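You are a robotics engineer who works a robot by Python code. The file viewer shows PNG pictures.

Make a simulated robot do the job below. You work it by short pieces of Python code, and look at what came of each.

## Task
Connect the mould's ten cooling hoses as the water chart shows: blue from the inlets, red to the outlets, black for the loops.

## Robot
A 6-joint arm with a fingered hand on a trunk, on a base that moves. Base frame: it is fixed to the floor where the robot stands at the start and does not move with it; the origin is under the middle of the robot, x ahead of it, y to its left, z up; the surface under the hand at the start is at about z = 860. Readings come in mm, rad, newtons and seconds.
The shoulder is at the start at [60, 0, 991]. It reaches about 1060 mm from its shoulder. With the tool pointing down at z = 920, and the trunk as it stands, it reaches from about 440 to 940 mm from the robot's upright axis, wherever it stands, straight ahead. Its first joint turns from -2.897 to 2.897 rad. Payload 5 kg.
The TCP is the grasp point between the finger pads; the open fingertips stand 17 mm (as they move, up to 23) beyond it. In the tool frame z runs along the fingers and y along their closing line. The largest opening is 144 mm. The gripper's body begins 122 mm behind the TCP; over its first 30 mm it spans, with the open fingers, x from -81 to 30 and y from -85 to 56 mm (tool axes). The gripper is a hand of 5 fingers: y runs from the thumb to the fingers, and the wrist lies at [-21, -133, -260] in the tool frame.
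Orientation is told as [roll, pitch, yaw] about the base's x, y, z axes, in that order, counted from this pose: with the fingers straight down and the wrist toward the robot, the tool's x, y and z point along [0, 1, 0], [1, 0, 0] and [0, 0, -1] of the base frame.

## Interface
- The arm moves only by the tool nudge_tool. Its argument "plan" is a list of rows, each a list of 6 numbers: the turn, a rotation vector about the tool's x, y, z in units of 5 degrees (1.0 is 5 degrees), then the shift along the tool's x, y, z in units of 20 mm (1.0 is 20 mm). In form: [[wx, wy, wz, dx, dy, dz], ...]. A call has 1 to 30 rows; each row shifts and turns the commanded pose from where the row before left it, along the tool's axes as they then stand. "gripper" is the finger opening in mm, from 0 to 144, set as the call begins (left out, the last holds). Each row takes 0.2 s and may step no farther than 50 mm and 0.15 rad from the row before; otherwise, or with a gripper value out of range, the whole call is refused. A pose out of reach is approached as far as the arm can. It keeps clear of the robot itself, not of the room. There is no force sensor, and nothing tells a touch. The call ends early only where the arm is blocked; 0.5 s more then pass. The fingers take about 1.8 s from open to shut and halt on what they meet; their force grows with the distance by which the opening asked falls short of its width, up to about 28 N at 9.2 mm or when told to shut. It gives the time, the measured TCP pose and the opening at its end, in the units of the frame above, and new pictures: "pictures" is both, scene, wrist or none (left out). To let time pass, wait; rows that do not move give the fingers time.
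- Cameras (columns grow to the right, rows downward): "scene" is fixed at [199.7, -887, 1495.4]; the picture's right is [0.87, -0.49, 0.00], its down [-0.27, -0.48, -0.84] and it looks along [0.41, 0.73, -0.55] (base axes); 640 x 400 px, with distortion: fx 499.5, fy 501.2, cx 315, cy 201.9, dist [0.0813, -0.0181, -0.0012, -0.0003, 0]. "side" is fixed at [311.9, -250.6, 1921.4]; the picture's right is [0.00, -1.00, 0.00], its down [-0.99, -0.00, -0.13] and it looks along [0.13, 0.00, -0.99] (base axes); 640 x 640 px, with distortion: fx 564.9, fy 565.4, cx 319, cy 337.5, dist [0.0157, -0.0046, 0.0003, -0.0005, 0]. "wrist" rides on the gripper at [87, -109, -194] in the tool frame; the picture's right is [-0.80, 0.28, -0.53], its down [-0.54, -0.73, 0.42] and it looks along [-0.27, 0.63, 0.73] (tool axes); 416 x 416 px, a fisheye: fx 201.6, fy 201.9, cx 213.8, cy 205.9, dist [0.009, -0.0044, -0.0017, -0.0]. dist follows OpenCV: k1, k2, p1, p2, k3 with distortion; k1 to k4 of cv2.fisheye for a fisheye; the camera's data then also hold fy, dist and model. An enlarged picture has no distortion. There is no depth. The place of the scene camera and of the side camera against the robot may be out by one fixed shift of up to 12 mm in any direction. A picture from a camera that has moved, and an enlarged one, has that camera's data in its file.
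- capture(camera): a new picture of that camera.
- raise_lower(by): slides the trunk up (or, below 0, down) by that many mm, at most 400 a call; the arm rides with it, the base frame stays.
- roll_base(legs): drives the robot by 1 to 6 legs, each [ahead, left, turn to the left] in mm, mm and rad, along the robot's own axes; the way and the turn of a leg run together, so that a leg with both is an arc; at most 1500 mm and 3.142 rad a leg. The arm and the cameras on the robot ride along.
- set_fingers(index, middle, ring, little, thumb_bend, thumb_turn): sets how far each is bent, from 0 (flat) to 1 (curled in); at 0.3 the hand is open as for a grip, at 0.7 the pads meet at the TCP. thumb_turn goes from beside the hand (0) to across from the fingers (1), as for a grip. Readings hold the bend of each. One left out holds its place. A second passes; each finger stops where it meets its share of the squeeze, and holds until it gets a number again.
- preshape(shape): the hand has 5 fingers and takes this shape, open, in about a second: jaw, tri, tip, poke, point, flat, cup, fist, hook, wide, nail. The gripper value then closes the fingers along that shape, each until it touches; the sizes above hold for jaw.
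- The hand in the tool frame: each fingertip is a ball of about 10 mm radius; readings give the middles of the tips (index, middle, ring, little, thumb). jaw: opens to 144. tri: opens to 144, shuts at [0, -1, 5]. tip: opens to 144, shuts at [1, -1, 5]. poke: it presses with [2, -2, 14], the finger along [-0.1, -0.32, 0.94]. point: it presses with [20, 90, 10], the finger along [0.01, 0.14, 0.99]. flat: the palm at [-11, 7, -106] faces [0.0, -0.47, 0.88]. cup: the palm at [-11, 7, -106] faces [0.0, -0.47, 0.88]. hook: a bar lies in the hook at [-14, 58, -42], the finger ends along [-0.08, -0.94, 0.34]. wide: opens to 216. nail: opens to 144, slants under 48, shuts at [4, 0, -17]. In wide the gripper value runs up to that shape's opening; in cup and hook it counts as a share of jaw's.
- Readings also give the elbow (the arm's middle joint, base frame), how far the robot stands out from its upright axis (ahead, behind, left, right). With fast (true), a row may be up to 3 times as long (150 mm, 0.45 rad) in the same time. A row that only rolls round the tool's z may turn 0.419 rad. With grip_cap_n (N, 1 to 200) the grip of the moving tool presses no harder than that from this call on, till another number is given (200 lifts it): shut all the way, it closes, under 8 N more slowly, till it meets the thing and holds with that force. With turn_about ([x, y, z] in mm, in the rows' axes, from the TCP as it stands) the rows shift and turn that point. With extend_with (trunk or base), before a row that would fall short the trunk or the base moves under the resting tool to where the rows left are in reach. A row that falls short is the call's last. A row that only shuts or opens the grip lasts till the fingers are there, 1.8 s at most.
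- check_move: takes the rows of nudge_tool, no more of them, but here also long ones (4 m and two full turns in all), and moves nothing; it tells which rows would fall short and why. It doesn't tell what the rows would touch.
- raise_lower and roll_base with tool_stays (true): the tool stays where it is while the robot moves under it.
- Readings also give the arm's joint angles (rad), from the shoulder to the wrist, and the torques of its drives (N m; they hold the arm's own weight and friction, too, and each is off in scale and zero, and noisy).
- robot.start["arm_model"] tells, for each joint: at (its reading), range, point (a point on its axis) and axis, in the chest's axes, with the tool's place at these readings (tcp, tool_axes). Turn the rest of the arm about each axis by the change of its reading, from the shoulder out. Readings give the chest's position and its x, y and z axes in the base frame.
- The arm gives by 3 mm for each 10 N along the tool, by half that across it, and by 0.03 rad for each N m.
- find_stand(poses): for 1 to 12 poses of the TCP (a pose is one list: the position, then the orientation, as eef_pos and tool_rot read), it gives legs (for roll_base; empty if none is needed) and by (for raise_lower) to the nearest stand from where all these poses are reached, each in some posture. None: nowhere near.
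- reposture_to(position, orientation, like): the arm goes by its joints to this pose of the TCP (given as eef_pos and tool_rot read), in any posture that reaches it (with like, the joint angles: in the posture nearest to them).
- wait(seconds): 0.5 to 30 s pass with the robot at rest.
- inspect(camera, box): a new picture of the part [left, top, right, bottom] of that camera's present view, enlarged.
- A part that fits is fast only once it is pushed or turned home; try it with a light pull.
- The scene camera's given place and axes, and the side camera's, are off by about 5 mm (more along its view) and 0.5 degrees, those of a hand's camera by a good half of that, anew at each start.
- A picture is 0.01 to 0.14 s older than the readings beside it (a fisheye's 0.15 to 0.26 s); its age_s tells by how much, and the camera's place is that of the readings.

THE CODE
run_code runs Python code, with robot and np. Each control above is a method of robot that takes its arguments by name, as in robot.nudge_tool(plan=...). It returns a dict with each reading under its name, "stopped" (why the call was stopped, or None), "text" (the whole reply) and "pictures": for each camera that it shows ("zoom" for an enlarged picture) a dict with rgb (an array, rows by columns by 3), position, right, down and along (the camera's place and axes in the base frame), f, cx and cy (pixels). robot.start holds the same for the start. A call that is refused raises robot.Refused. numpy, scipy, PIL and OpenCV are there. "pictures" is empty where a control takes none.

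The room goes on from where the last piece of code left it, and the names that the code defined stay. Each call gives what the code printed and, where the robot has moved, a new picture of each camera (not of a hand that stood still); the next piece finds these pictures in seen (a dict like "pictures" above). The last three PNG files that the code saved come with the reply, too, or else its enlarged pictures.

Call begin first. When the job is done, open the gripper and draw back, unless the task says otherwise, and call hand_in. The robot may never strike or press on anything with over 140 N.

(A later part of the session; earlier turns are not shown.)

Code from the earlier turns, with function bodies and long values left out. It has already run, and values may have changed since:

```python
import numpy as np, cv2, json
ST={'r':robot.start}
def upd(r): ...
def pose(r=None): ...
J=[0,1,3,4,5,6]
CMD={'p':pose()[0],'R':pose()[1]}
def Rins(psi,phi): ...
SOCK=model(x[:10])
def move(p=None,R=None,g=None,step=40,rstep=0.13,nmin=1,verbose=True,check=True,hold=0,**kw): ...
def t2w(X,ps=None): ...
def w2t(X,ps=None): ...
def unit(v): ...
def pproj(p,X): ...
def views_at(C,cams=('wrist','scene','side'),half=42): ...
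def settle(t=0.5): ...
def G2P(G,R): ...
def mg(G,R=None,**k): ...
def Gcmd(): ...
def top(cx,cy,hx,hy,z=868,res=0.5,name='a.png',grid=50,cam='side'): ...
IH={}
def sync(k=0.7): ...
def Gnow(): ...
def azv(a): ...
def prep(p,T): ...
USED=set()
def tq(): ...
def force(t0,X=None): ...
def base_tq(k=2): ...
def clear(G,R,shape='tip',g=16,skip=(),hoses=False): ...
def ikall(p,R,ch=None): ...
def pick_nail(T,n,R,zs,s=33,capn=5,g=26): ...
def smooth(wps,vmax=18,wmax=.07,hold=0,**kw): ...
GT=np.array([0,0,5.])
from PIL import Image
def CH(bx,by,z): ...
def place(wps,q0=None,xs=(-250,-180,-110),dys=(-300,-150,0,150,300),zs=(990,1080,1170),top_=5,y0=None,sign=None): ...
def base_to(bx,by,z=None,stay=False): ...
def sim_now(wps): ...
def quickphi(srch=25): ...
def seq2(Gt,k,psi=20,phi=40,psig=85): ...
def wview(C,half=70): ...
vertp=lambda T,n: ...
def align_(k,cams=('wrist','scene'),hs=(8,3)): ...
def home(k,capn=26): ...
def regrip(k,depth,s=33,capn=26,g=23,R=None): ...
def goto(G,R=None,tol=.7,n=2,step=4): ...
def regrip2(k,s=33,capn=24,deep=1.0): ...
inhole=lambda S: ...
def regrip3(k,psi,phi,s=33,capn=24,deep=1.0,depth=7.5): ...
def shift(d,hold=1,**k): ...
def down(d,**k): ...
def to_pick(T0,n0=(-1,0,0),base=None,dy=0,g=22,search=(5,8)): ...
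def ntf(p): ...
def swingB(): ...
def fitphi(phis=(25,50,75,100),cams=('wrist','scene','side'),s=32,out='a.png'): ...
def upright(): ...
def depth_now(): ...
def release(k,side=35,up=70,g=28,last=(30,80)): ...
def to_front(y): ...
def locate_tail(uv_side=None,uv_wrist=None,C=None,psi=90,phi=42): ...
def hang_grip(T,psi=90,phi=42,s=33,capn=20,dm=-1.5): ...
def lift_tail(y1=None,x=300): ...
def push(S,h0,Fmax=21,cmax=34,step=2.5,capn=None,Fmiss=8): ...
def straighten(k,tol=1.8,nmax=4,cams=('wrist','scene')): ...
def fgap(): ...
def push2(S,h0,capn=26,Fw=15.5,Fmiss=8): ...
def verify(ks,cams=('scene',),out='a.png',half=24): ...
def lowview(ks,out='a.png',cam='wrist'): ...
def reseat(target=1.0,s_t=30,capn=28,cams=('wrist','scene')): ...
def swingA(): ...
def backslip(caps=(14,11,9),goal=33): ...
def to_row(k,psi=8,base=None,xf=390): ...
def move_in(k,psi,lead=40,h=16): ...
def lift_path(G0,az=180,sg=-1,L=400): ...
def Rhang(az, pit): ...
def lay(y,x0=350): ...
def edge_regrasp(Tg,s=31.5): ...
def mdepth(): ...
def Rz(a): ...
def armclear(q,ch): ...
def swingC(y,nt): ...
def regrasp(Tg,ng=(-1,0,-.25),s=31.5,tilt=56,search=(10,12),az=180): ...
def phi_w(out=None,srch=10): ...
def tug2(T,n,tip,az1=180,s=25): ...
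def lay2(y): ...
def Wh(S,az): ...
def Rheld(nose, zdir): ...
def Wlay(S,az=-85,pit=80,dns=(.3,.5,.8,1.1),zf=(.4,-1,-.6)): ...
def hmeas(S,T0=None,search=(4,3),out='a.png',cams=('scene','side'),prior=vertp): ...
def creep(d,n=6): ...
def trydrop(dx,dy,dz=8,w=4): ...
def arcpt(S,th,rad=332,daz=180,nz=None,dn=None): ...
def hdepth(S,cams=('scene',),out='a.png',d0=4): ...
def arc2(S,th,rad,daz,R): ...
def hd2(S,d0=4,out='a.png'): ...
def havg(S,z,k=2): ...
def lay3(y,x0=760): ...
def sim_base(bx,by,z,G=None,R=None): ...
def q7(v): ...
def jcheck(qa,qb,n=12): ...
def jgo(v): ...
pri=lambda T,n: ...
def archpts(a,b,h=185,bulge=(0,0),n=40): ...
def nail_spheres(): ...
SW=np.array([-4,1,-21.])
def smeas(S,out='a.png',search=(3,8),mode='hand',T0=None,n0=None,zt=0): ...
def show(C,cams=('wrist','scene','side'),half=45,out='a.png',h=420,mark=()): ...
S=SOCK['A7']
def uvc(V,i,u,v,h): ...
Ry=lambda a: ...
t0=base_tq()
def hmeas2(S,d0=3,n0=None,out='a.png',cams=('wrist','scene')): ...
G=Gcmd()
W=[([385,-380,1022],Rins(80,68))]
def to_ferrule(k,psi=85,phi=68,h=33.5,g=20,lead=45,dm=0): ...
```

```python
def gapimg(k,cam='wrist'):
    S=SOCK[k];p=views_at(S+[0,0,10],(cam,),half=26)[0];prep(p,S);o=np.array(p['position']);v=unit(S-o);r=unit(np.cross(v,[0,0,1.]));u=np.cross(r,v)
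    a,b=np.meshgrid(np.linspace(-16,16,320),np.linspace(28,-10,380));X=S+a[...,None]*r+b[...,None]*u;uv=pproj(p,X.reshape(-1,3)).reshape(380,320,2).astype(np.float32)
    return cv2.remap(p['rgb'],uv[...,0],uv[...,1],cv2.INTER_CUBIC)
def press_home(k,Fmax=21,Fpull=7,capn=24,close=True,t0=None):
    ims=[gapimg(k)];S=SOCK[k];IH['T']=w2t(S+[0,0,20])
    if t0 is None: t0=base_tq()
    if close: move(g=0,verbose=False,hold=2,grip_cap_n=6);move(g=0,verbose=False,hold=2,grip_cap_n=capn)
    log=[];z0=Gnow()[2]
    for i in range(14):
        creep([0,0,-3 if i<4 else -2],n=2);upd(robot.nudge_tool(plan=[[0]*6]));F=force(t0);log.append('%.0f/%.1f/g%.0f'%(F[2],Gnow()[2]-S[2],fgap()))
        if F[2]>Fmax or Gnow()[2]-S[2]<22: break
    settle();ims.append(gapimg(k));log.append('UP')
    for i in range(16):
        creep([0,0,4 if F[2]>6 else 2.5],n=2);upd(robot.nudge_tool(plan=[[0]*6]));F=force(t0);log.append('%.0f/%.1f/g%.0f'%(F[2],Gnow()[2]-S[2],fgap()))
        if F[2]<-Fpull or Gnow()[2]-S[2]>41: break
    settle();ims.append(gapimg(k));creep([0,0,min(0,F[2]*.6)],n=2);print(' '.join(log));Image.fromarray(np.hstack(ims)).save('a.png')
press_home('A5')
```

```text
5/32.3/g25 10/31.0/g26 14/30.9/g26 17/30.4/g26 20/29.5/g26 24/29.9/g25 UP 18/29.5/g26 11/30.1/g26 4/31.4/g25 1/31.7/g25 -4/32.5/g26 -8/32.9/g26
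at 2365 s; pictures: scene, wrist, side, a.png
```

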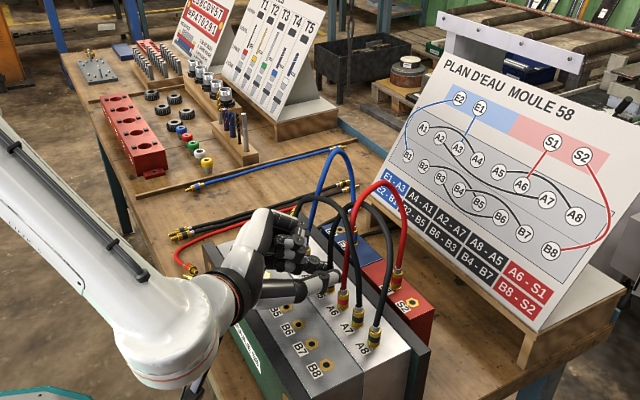

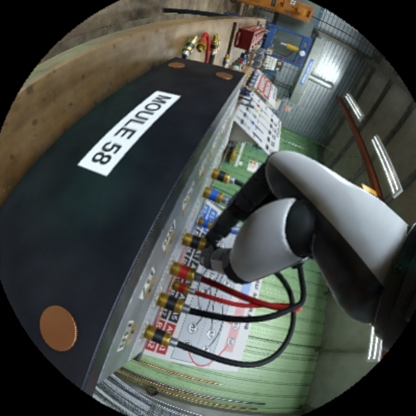

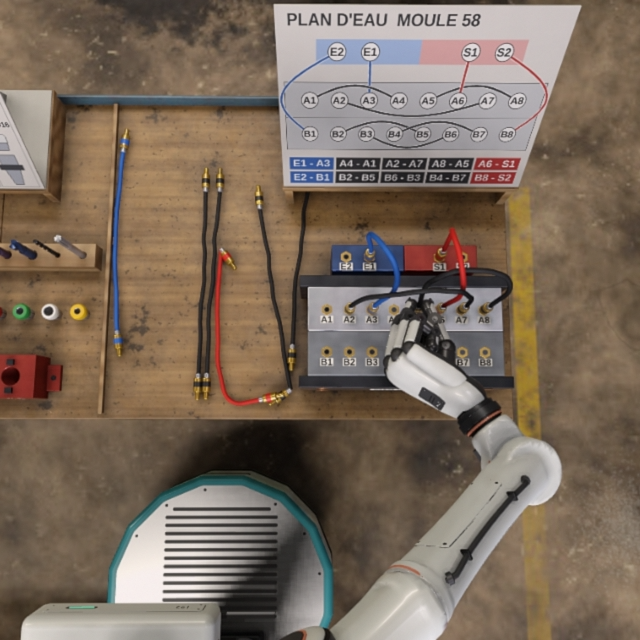

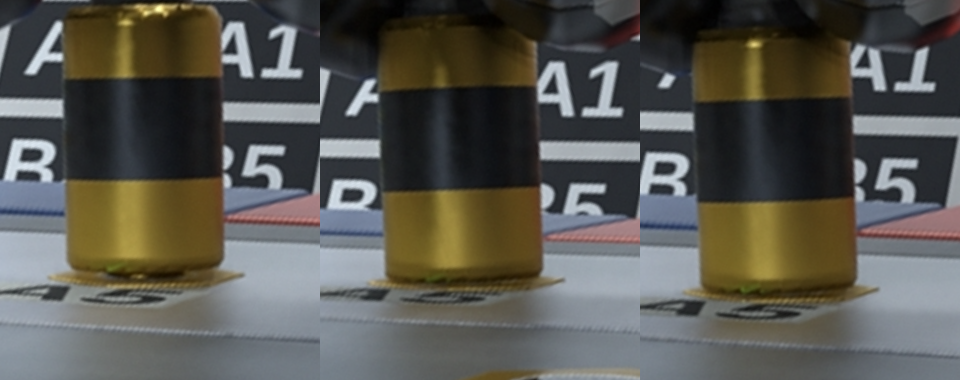

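```python
def let_go(psi,lead=45,g=20,up=4):
    move(g=g,verbose=False,hold=3,grip_cap_n=200);settle();CMD['p'],CMD['R']=pose();smooth([(Gcmd()+azv(psi+90)*lead+[0,0,up],None)],vmax=10,wmax=.05)
let_go(85,50)
V=to_ferrule('A6',psi=87,g=18,dm=-1)
```

```text
{'A5': 1, 'A7': 5, 'mould': 23}
sim margin 0.73 s6 1.77 [ 1.02  1.06  1.08 -1.32 -1.77  0.22]
err [0.63 1.2  0.84] [-1.59 -0.46 32.56]
at 2374 s; pictures: scene, wrist, side, a.png
```

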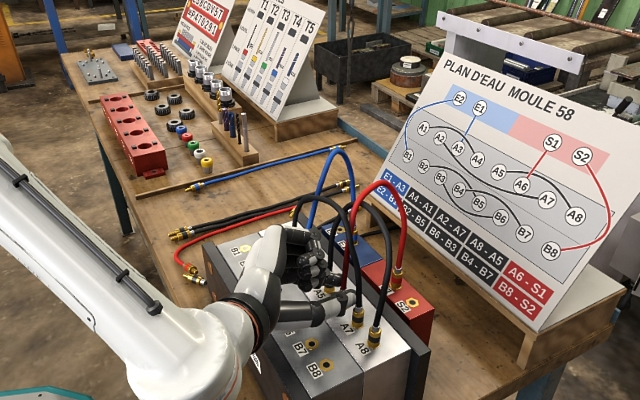

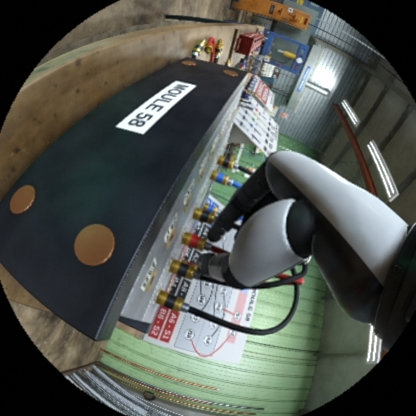

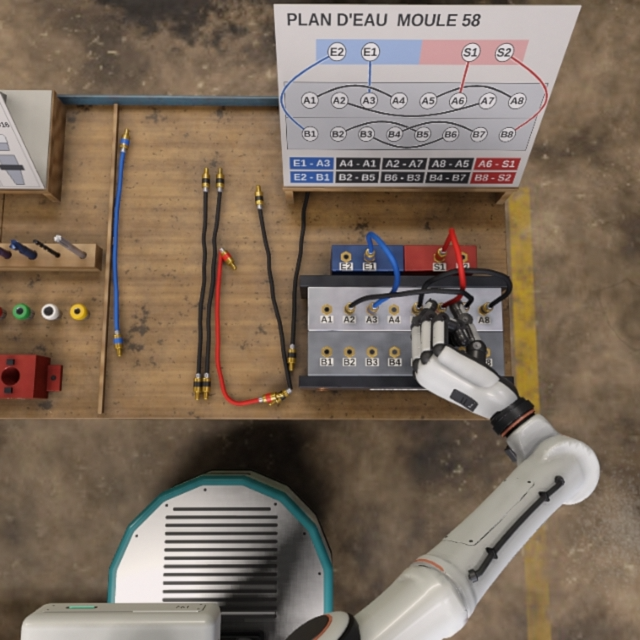

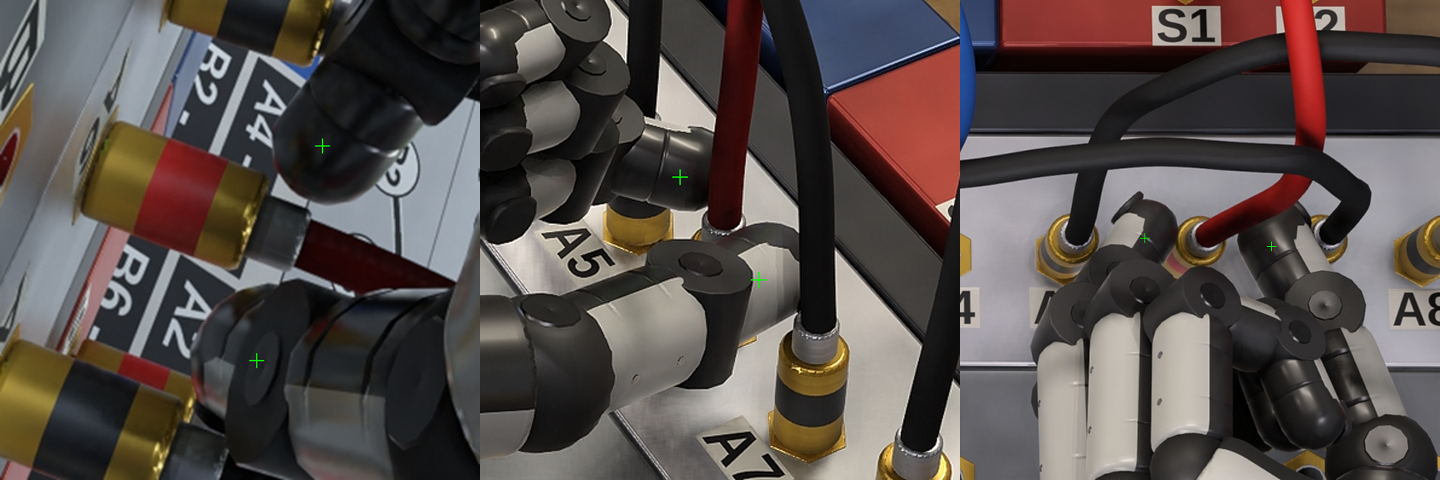

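```python
creep([1.2,0,0.5],n=2);press_home('A6');let_go(87,90,up=20)
S1=SOCK['S1']
for psi,phi in((180,55),(160,50),(150,45),(200,55),(135,45)):
    R=Rins(psi,phi);G=S1+[0,0,33];print(psi,phi,clear(G,R,'tip',18,skip=('S1',)))
    for b in((-60,-500,1150),(-60,-300,1150),(-60,-700,1150)):
        print('   ',b,[np.round(s_[J],2) for s_ in ikall(G2P(G,R),R,CH(*b))])
```

```text
4/33.7/g26 9/33.3/g26 12/31.2/g25 16/32.4/g25 18/32.1/g25 22/31.7/g25 UP 15/31.9/g25 8/32.2/g25 3/32.5/g25 -2/33.8/g24 -9/34.1/g25
180 55 {'manifold': 22, 'mould': 24, 'A7': 33}
    (-60, -500, 1150) []
    (-60, -300, 1150) []
    (-60, -700, 1150) [array([-0.04,  1.03,  0.95, -1.35, -2.49,  0.65]), array([-0.04,  1.03,  0.95, -0.17,  2.49,  1.84])]
160 50 {'manifold': 21, 'A7': 24, 'mould': 25}
    (-60, -500, 1150) [array([ 0.29,  0.85,  1.23, -1.57, -2.29,  0.48]), array([ 0.29,  0.85,  1.23, -0.1 ,  2.29,  1.96])]
    (-60, -300, 1150) []
    (-60, -700, 1150) [array([-0.02,  0.77,  1.36, -1.61, -1.93,  0.41]), array([-0.02,  0.77,  1.36,  0.28,  1.93,  2.3 ])]
150 45 {'manifold': 21, 'mould': 26, 'A6': 27}
    (-60, -500, 1150) [array([ 0.29,  0.74,  1.38, -1.69, -2.05,  0.46]), array([0.29, 0.73, 1.38, 0.08, 2.05, 2.23])]
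    (-60, -300, 1150) [array([ 0.56,  1.01,  0.9 , -1.43, -2.62,  0.79]), array([ 0.56,  1.01,  0.9 , -0.44,  2.62,  1.78])]
    (-60, -700, 1150) [array([-0.03,  0.67,  1.5 , -1.68, -1.72,  0.44]), array([-0.03,  0.67,  1.5 ,  0.41,  1.72,  2.53])]
200 55 {'chart': 6, 'manifold': 22, 'mould': 24}
    (-60, -500, 1150) []
    (-60, -300, 1150) []
    (-60, -700, 1150) []
135 45 {'manifold': 21, 'A6': 24, 'mould': 28}
    (-60, -500, 1150) [array([ 0.32,  0.6 ,  1.62, -1.7 , -1.76,  0.37]), array([0.32, 0.6 , 1.62, 0.35, 1.75, 2.43])]
    (-60, -300, 1150) [array([ 0.6 ,  0.84,  1.2 , -1.63, -2.18,  0.56]), array([ 0.6 ,  0.84,  1.2 , -0.02,  2.18,  2.17])]
    (-60, -700, 1150) [array([-0.03,  0.53,  1.73, -1.65, -1.43,  0.36]), array([-0.03,  0.53,  1.73,  0.68,  1.43,  2.68])]
at 2397 s; pictures: scene, wrist, side, a.png
```

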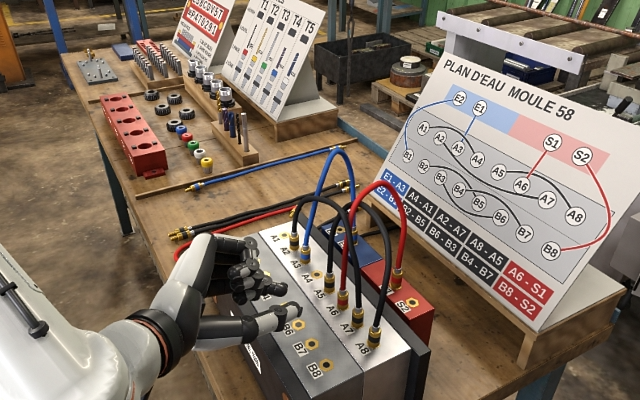

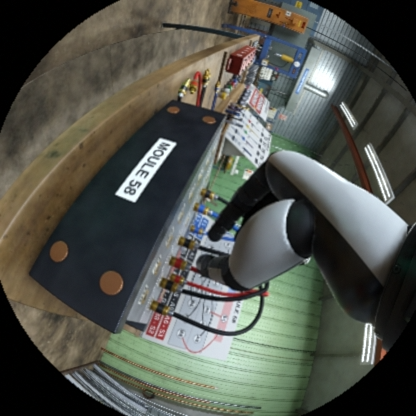

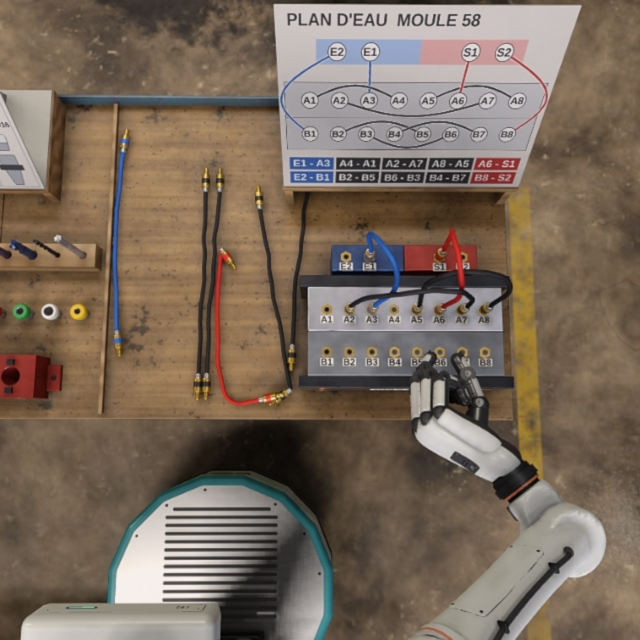

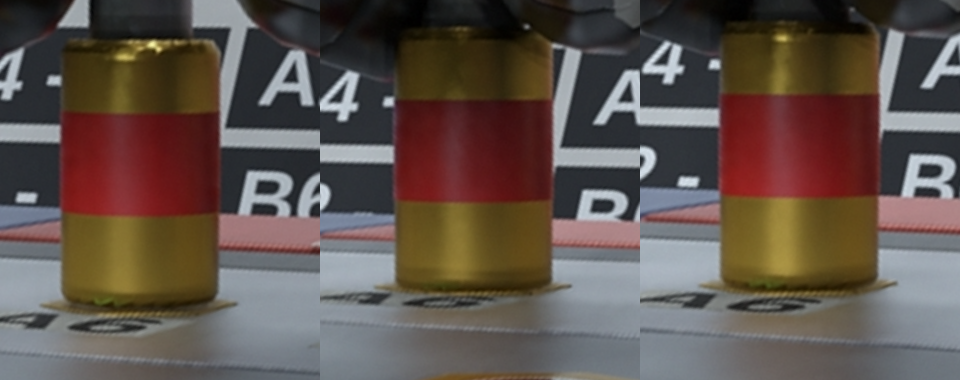

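```python
R=Rins(158,52);G=S1+[0,0,33.5]
Wr=[([420,-620,1090],Rins(110,55)),([530,-640,1070],Rins(145,52)),(G+azv(248)*70+[0,0,8],R),(G,R)]
print([clear(*w,'tip',18,skip=('S1',)) for w in Wr])
res=place(Wr,xs=(-200,-130,-60),dys=(0,100,200,300),zs=(1100,1175),top_=5)
```

```text
[{'mould': 108, 'A8': 112, 'A7': 135}, {'mould': 95, 'A8': 97, 'A7': 129}, {'A8': 15, 'mould': 30, 'manifold': 30}, {'manifold': 22, 'A7': 22, 'mould': 26}]
  0.40 base(-130,-520,1175) m0.40 s6 1.82 [ 0.71  0.25  2.07 -1.56 -1.69  0.15] [ 0.25  1.08  0.89 -1.44 -2.36  0.64]
  0.38 base(-130,-620,1100) m0.38 s6 1.74 [ 0.52 -0.02  2.18 -1.52 -1.6   0.33] [ 0.11  0.92  0.98 -1.42 -2.26  0.71]
  0.34 base(-60,-520,1175) m0.34 s6 1.86 [ 0.82  0.13  2.23 -1.6  -1.76  0.11] [ 0.27  0.85  1.3  -1.61 -2.17  0.36]
  0.32 base(-130,-620,1175) m0.32 s6 1.63 [ 0.52  0.11  2.25 -1.51 -1.5   0.1 ] [ 0.11  1.01  1.01 -1.51 -2.13  0.54]
  0.31 base(-60,-520,1100) m0.31 s6 2.01 [ 0.82 -0.    2.16 -1.54 -1.91  0.34] [ 0.27  0.76  1.27 -1.49 -2.31  0.55]
at 2397 s; pictures: none, as the robot has not moved
```

```python
W=[([385,-520,1060],Rins(92,60))];assert sim_now(W);smooth(W,vmax=20,wmax=.06)
assert sim_base(-190,-280,1175);base_to(-190,-280,None,True)
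assert sim_now(Wr[:1]);smooth(Wr[:1],vmax=20,wmax=.06)
assert sim_base(-90,-520,1175);base_to(-90,-520,None,True)
assert sim_now(Wr[1:]);smooth(Wr[1:2],vmax=20,wmax=.06,gripper=20);settle()
```

```text
sim margin 0.48 s6 2.15 [ 1.17  1.07  0.83 -1.33 -2.15  0.63]
base sim margin 0.45 s6 1.58 [ 0.9   0.41  1.97 -1.45 -1.58  0.02]
base [-192.2, -278.4, -0.001] None [0.901, 0.41, 0.0, 1.977, -1.442, -1.585, 0.012]
chest [-190.5, -279.1, 1174.7] G [ 387.15 -520.38 1060.35] q [ 0.9   0.41  1.98 -1.44 -1.58  0.01]
sim margin 0.71 s6 1.82 [ 0.93  0.8   1.2  -1.45 -2.15  0.56]
base sim margin 0.41 s6 1.73 [ 0.77  0.18  2.16 -1.58 -1.73  0.14]
base [-84.6, -516.0, 0.004] None [0.777, 0.169, 0.0, 2.168, -1.58, -1.733, 0.129]
chest [-86.9, -516.7, 1173.9] G [ 421.81 -615.89 1090.53] q [ 0.78  0.17  2.17 -1.58 -1.74  0.13]
sim margin 0.47 s6 1.85 [ 0.27  0.93  1.16 -1.55 -2.24  0.46]
at 2418 s; pictures: scene, wrist, side
```

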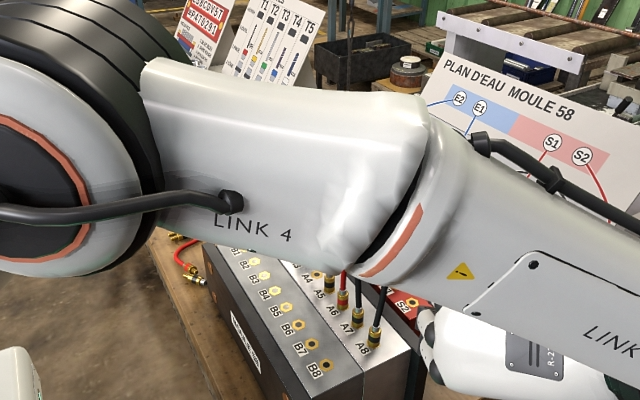

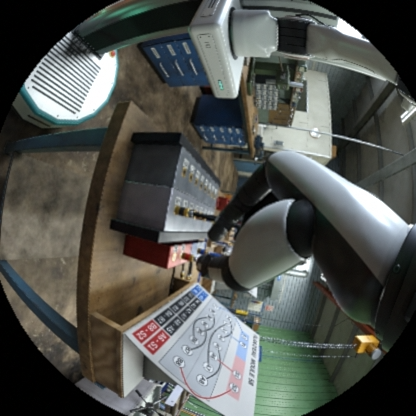

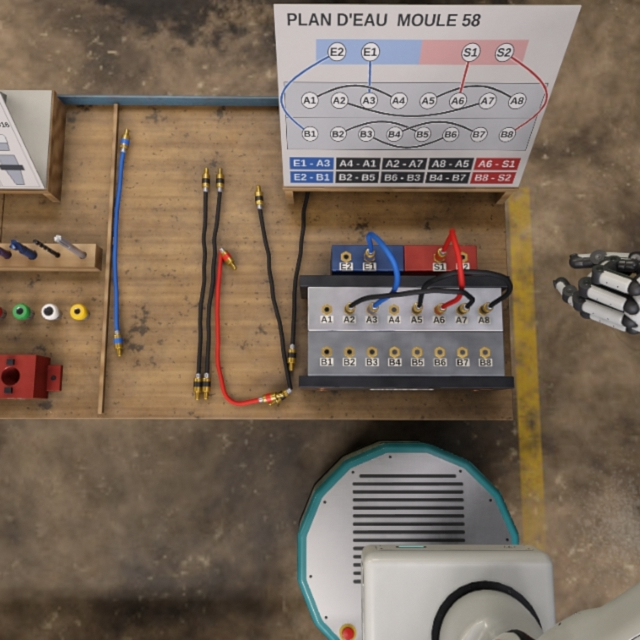

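```python
print([ (k,v) for k,v in ST['r'].items() if 'elbow' in k])
V=to_ferrule('S1',psi=160,phi=54,g=20,lead=70);print([ (k,v) for k,v in ST['r'].items() if 'elbow' in k])
```

```text
[('elbow', [201.8, -667.0, 1400.8])]
{'A7': 21, 'manifold': 22, 'mould': 25}
sim margin 0.46 s6 2.30 [ 0.27  0.96  1.12 -1.51 -2.3   0.46]
err [-0.74  2.05  0.33] [-0.11 -1.67 33.17]
[('elbow', [273.7, -599.7, 1348.3])]
at 2426 s; pictures: scene, wrist, side, a.png
```

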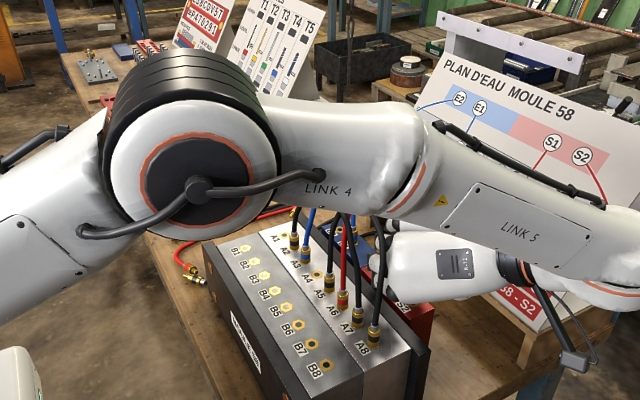

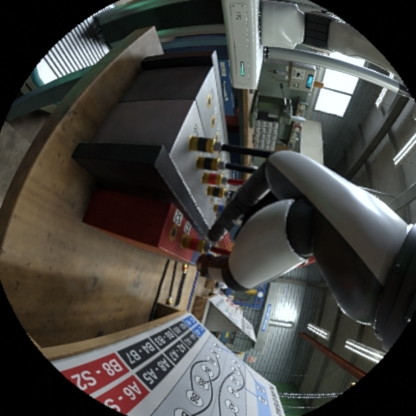

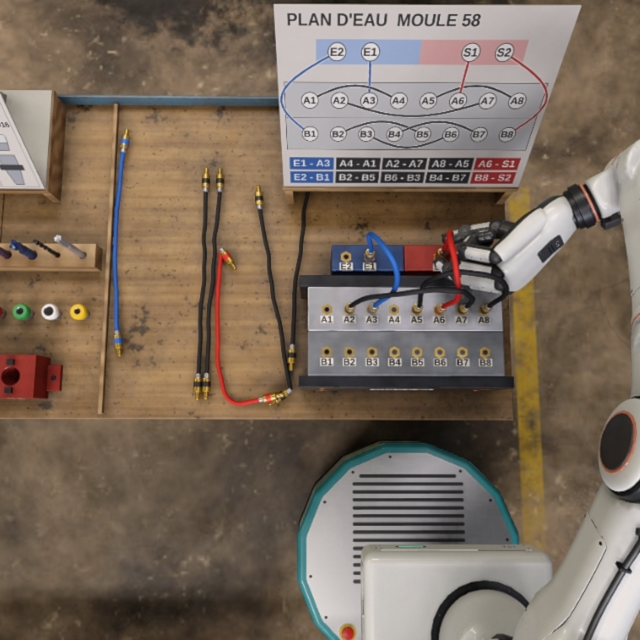

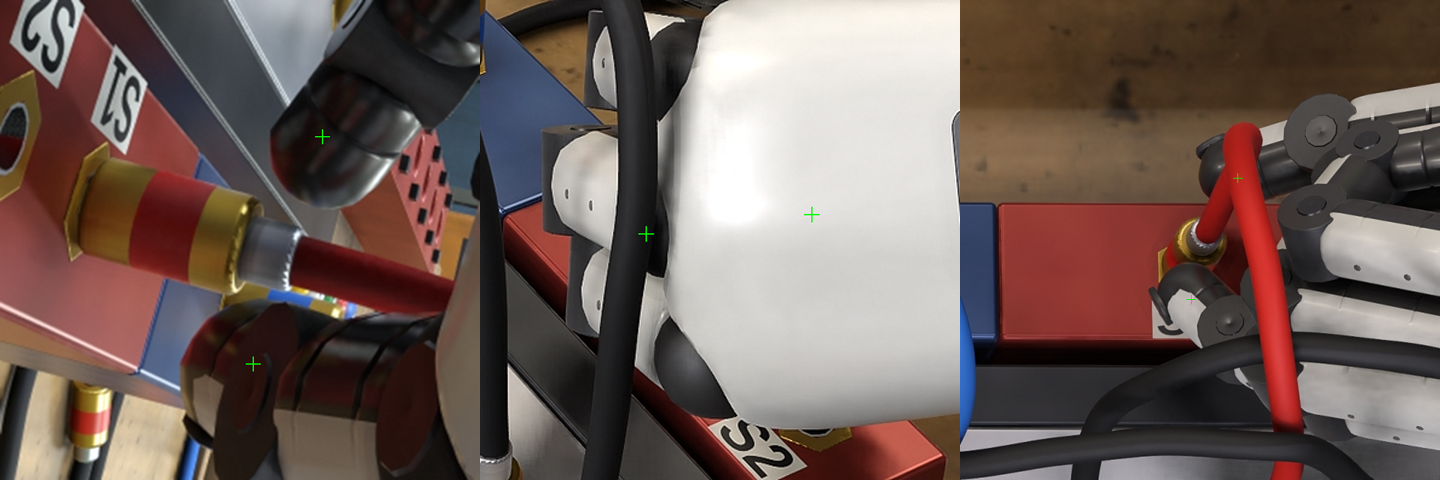

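```python
creep([0,0.6,0],n=2);press_home('S1');let_go(160,70,up=8)
W=[Wr[1]];assert sim_now(W);smooth(W,vmax=15,wmax=.06)
```

```text
7/32.8/g25 12/32.5/g25 16/32.1/g25 20/31.1/g25 25/30.5/g25 UP 17/30.9/g25 8/31.4/g25 -1/31.5/g25 -7/32.7/g25
sim margin 0.48 s6 2.38 [ 0.58  0.77  1.27 -1.49 -2.39  0.54]
at 2448 s; pictures: scene, wrist, side, a.png
```

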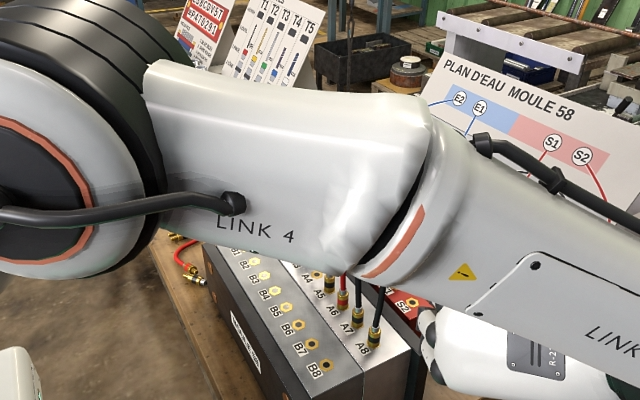

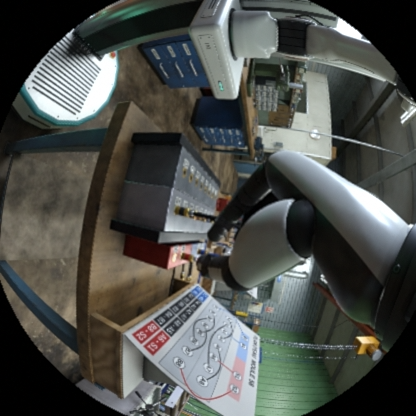

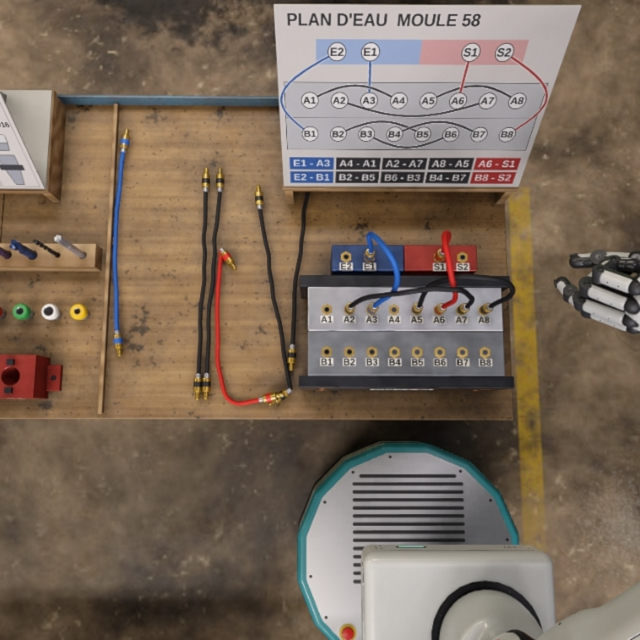

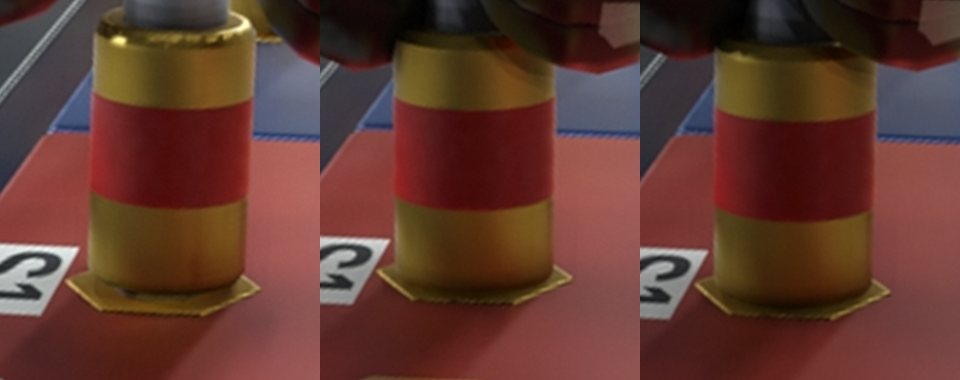

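```python
assert sim_now(Wr[:1]);smooth(Wr[:1],vmax=25,wmax=.08)
assert sim_base(-190,-280,1175);base_to(-190,-280,None,True)
W=[([350,-500,1100],Rins(85,45)),([340,-380,1130],Rins(60,25))];assert sim_now(W);smooth(W,vmax=30,wmax=.08)
assert sim_base(-190,-20,1175);base_to(-190,-20,None,True)
W=[([380,-180,1130],Rins(35,10)),([560,-40,1100],Rins(25,0))];assert sim_now(W);smooth(W,vmax=30,wmax=.08)
upd(robot.preshape(shape='nail'));GT[:]=[4,0,-17];settle();CMD['p'],CMD['R']=pose();move(g=0,verbose=False,hold=4,grip_cap_n=5)
assert sim_base(-50,-20,1140);base_to(-50,-20,1140,True);print(ST['r']['fingertips'])
top(720,-90,110,130,res=0.35,name='a.png')
```

```text
sim margin 0.40 s6 1.74 [ 0.79  0.17  2.17 -1.58 -1.74  0.13]
base sim margin 0.40 s6 1.74 [ 0.93  0.8   1.2  -1.45 -2.15  0.56]
base [-191.2, -281.4, 0.0] None [0.925, 0.796, 0.0, 1.201, -1.45, -2.143, 0.559]
chest [-189.5, -282.1, 1174.0] G [ 420.06 -622.13 1088.61] q [ 0.93  0.8   1.2  -1.45 -2.14  0.56]
sim margin 0.23 s6 1.00 [ 0.47 -0.17  2.21 -1.99 -1.    1.22]
base sim margin 0.23 s6 0.99 [ 0.92  0.3   1.67 -1.91 -1.43  1.11]
base [-188.8, -15.8, 0.004] None [0.927, 0.298, 0.0, 1.667, -1.904, -1.436, 1.11]
chest [-190.0, -20.4, 1174.3] G [ 340.1  -379.52 1130.47] q [ 0.93  0.3   1.67 -1.9  -1.44  1.11]
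sim margin 0.44 s6 0.84 [ 0.16  0.45  1.49 -2.39 -0.84  2.44]
base sim margin 0.45 s6 0.81 [ 0.21  0.05  1.93 -2.34 -0.82  2.35]
base [-53.0, -22.2, -0.0] None [0.201, 0.08, 0.0, 1.981, -2.307, -0.742, 2.264]
chest [-52.9, -24.4, 1141.2] G [ 553.98  -35.27 1122.36] q [ 0.2   0.04  1.93 -2.34 -0.82  2.36]
[[5.1, 6.1, -16.0], [-11.7, -4.1, -80.7], [-35.5, -7.0, -90.6], [-51.7, -8.5, -97.7], [3.1, -10.8, -17.1]]
at 2485 s; pictures: scene, wrist, side, a.png
```

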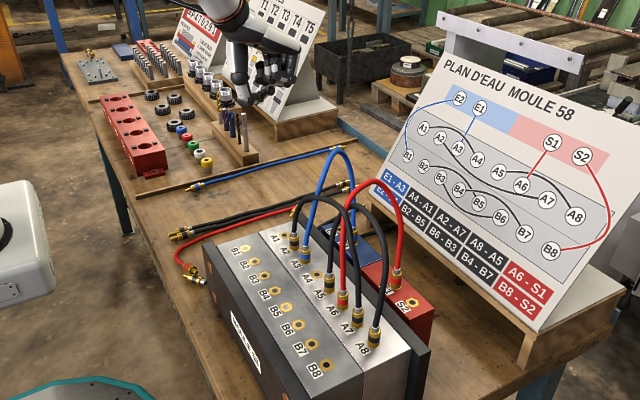

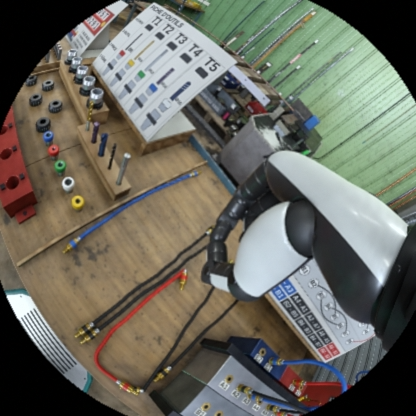

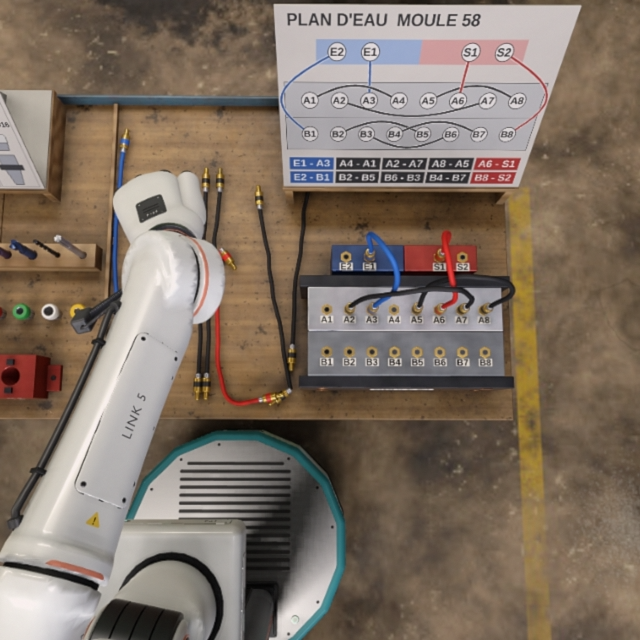

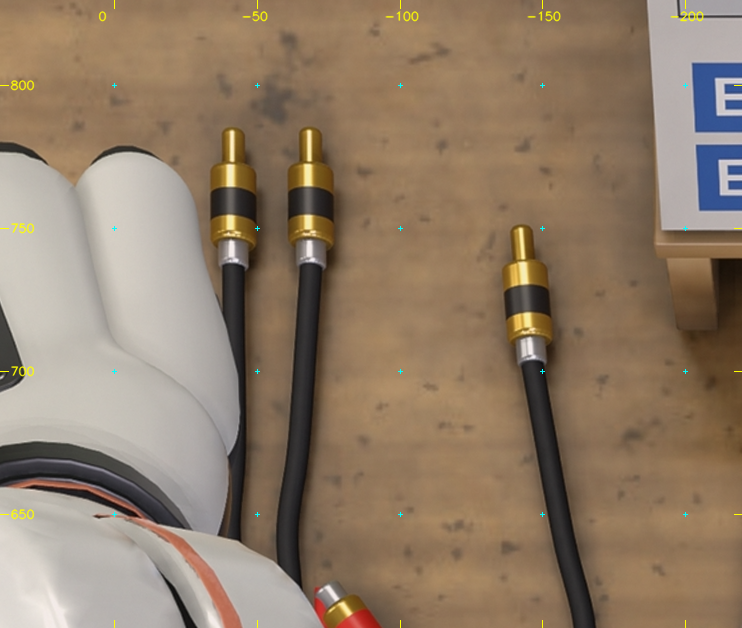

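```python
upd(robot.preshape(shape='poke'));GT[:]=[2,-2,14];settle();CMD['p'],CMD['R']=pose();print(ST['r']['fingertips'])
R=Rins(20,0);W=[([712,-54.5,930],R),([712,-54.5,880],R)];assert sim_now(W+[([705,20,863],R)]);smooth(W,vmax=25,wmax=.08);settle();sync()
f=ST['r']['fingertips'];print('tip',t2w(f[0]));t0=base_tq()
mg(Gcmd()+(np.array([712,-54.5,873.5])-t2w(f[0])),verbose=False,step=4,hold=1);print(t2w(ST['r']['fingertips'][0]),np.round(force(t0,Gnow()),1))
smooth([(Gcmd()+[-6,70,0],None)],vmax=6);print(np.round(force(t0,Gnow()),1));mg(Gcmd()+[0,-5,60],verbose=False,step=15)
smooth([([560,60,1050],None)],vmax=30);upd(robot.preshape(shape='nail'));GT[:]=[4,0,-17];settle();CMD['p'],CMD['R']=pose();move(g=22,verbose=False,hold=3,grip_cap_n=200)
top(720,-50,110,130,res=0.35,name='a.png')
```

```text
[[3.3, 2.3, 4.5], [-11.7, -4.7, -67.4], [-35.9, -9.6, -79.0], [-53.2, -11.4, -88.0], [8.5, -4.7, -58.4]]
sim margin 0.53 s6 0.36 [ 0.04  0.69  1.63 -2.22 -0.36  2.11]
tip [714.05 -53.49 889.08]
[711.65 -53.59 873.38] [ 0.6 -0.3  0. ]
[-0.2 -0.2  1.2]
at 2506 s; pictures: scene, wrist, side, a.png
```

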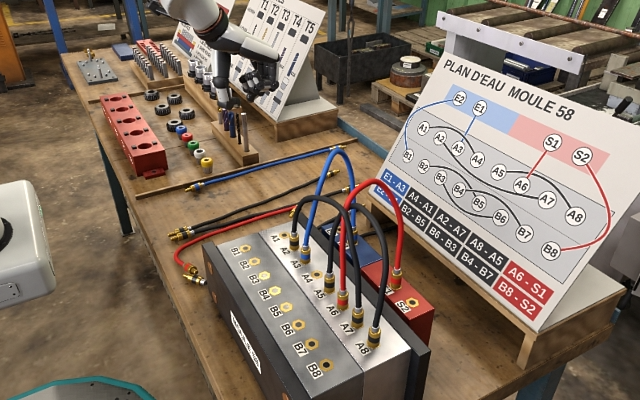

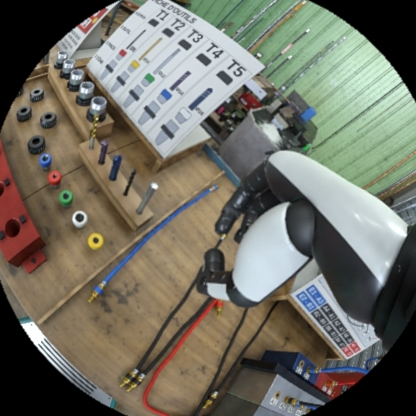

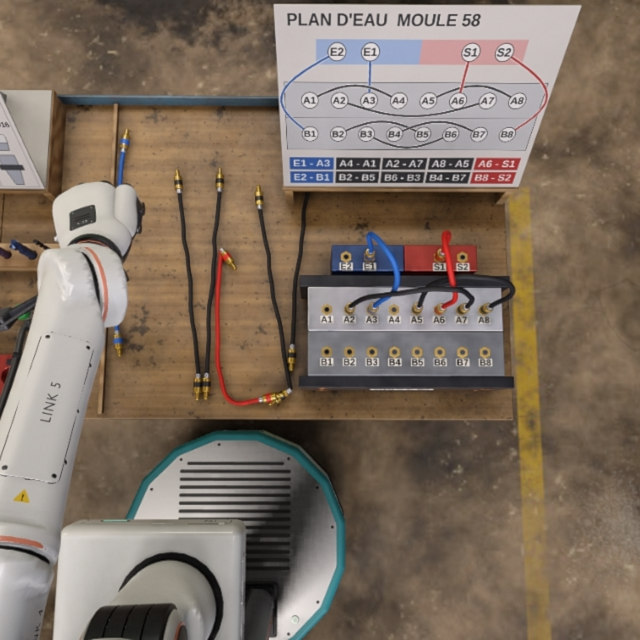

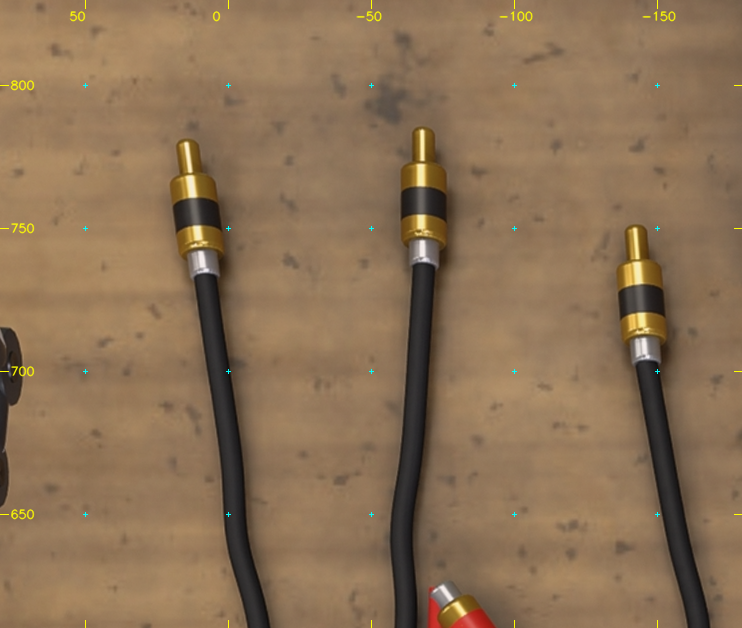

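```python
def stub_pick(sw,az,a=11.3,capn=14,pit=0):
    n=azv(az);R=Rhang(az,pit);P=np.array([sw[0],sw[1],868.])-a*n
    W=[(P+[-10,0,110],R),(P+[0,0,40],R)];assert sim_now(W+[(P,R)]);print([clear(*w,'tip',24) for w in W]);smooth(W,vmax=25,wmax=.1,gripper=22,grip_cap_n=200);settle()
    pick_nail(P,n,R,860,s=0,capn=capn,g=22);print('gap',fgap());move(g=0,verbose=False,hold=2,grip_cap_n=22)
    smooth([(P-8*n+[0,0,70],None)],vmax=6,wmax=.04);settle(1);print('gap',fgap())
    IH['n']=ntf(-22);IH['T']=SW+48*IH['n']
    return show(Gnow()+[8,0,-15],cams=('wrist','scene'),half=45,h=450,out='b.png')
V=stub_pick((734,8.2),7.5)
```

```text
sim margin -0.02 s6 0.66 [ 0.13  1.43  0.33 -1.91 -1.91  1.86]
Traceback (most recent call last):
  File "code313", line 8, in <module>
    V=stub_pick((734,8.2),7.5)
  File "code313", line 3, in stub_pick
    W=[(P+[-10,0,110],R),(P+[0,0,40],R)];assert sim_now(W+[(P,R)]);print([clear(*w,'tip',24) for w in W]);smooth(W,vmax=25,wmax=.1,gripper=22,grip_cap_n=200);settle()
                                                ~~~~~~~^^^^^^^^^^^
AssertionError
at 2506 s; pictures: none, as the robot has not moved
```

```python
V=stub_pick((734,8.2),6,pit=9)
```

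```text
sim margin 0.52 s6 0.62 [ 0.14  1.14  0.87 -2.01 -1.48  1.43]
[{'table': 84, 'rack': 99, 'chart': 100}, {'table': 14, 'chart': 63, 'rack': 89}]
down 7 [723.93   5.99 871.76] [-0.85  0.37  6.97]
closed w 3.8 lifted w 1.6
gap 24.957764322951686
gap 23.01130157118454
at 2523 s; pictures: scene, wrist, side, b.png
```

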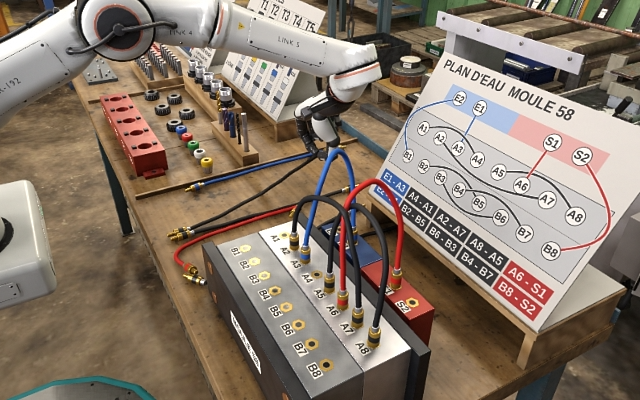

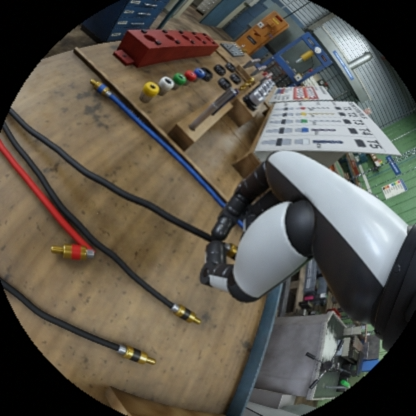

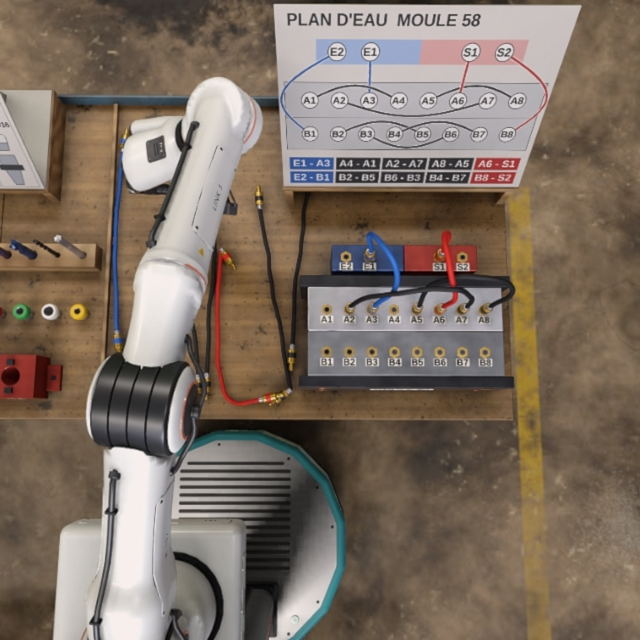

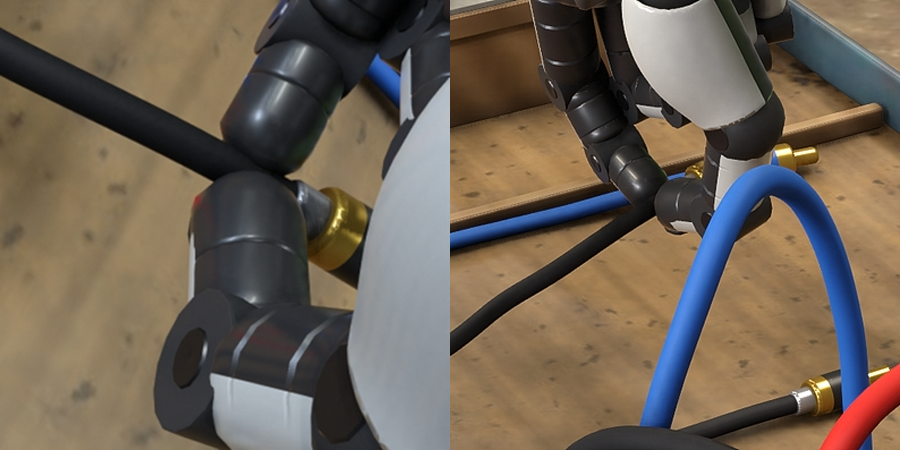

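```python
smooth([([722,8,875],None)],vmax=8,wmax=.04);move(g=24,verbose=False,hold=3,grip_cap_n=200);mg(Gcmd()+[-5,0,60],verbose=False,step=15)
W=[([600,20,1020],Rins(70,0))];assert sim_now(W);smooth(W,vmax=30,wmax=.08)
assert sim_base(-235,55,1150);base_to(-235,55,1150,True) if False else None
print(sim_now([([420,-40,930],Rins(60,0))]))
top(420,-60,110,130,res=0.3,name='a.png')
```

```text
sim margin 0.81 s6 1.23 [ 0.16  0.49  1.6  -2.05 -1.23  1.71]
unreachable
Traceback (most recent call last):
  File "code315", line 3, in <module>
    assert sim_base(-235,55,1150);base_to(-235,55,1150,True) if False else None
           ~~~~~~~~^^^^^^^^^^^^^^
AssertionError
at 2532 s; pictures: scene, wrist, side
```

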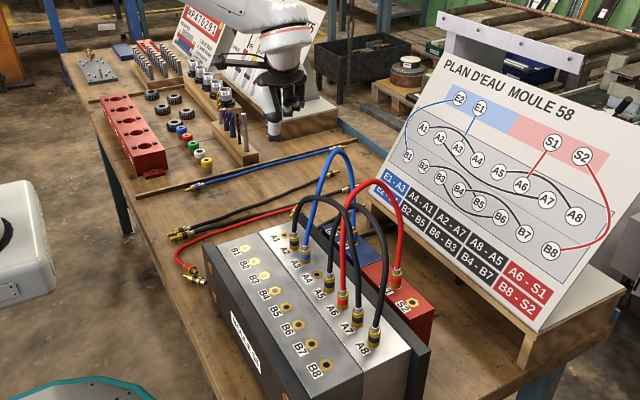

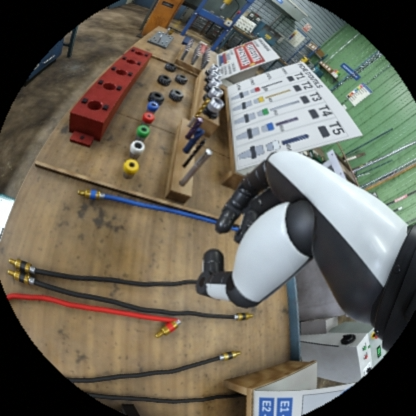

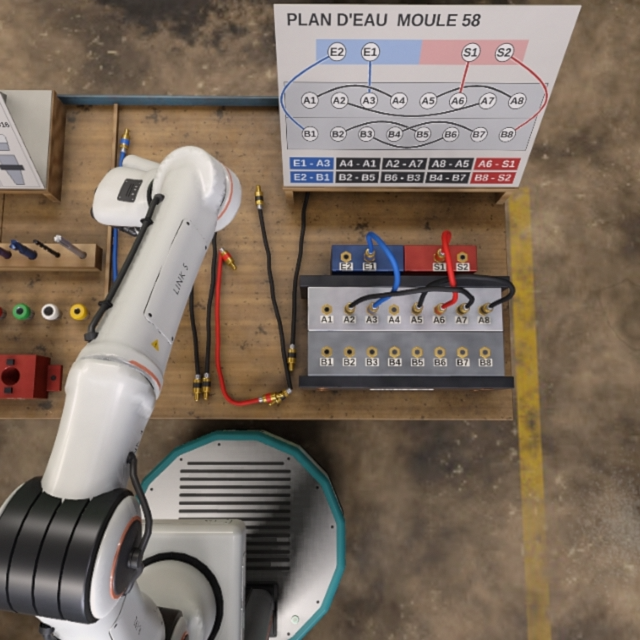

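```python
smooth([([600,70,1080],Rins(40,0))],vmax=30,wmax=.08);base_to(-235,55,None,False)
top(440,-90,130,140,res=0.3,name='a.png')
```

```text
base [-232.1, 53.9, 0.003] None [0.021, 0.246, 0.0, 1.794, -2.271, -0.815, 2.21]
chest [-235.4, 53.5, 1141.6] G [ 420.34  144.32 1079.06] q [ 0.02  0.25  1.79 -2.27 -0.82  2.21]
at 2536 s; pictures: scene, wrist, side, a.png
```

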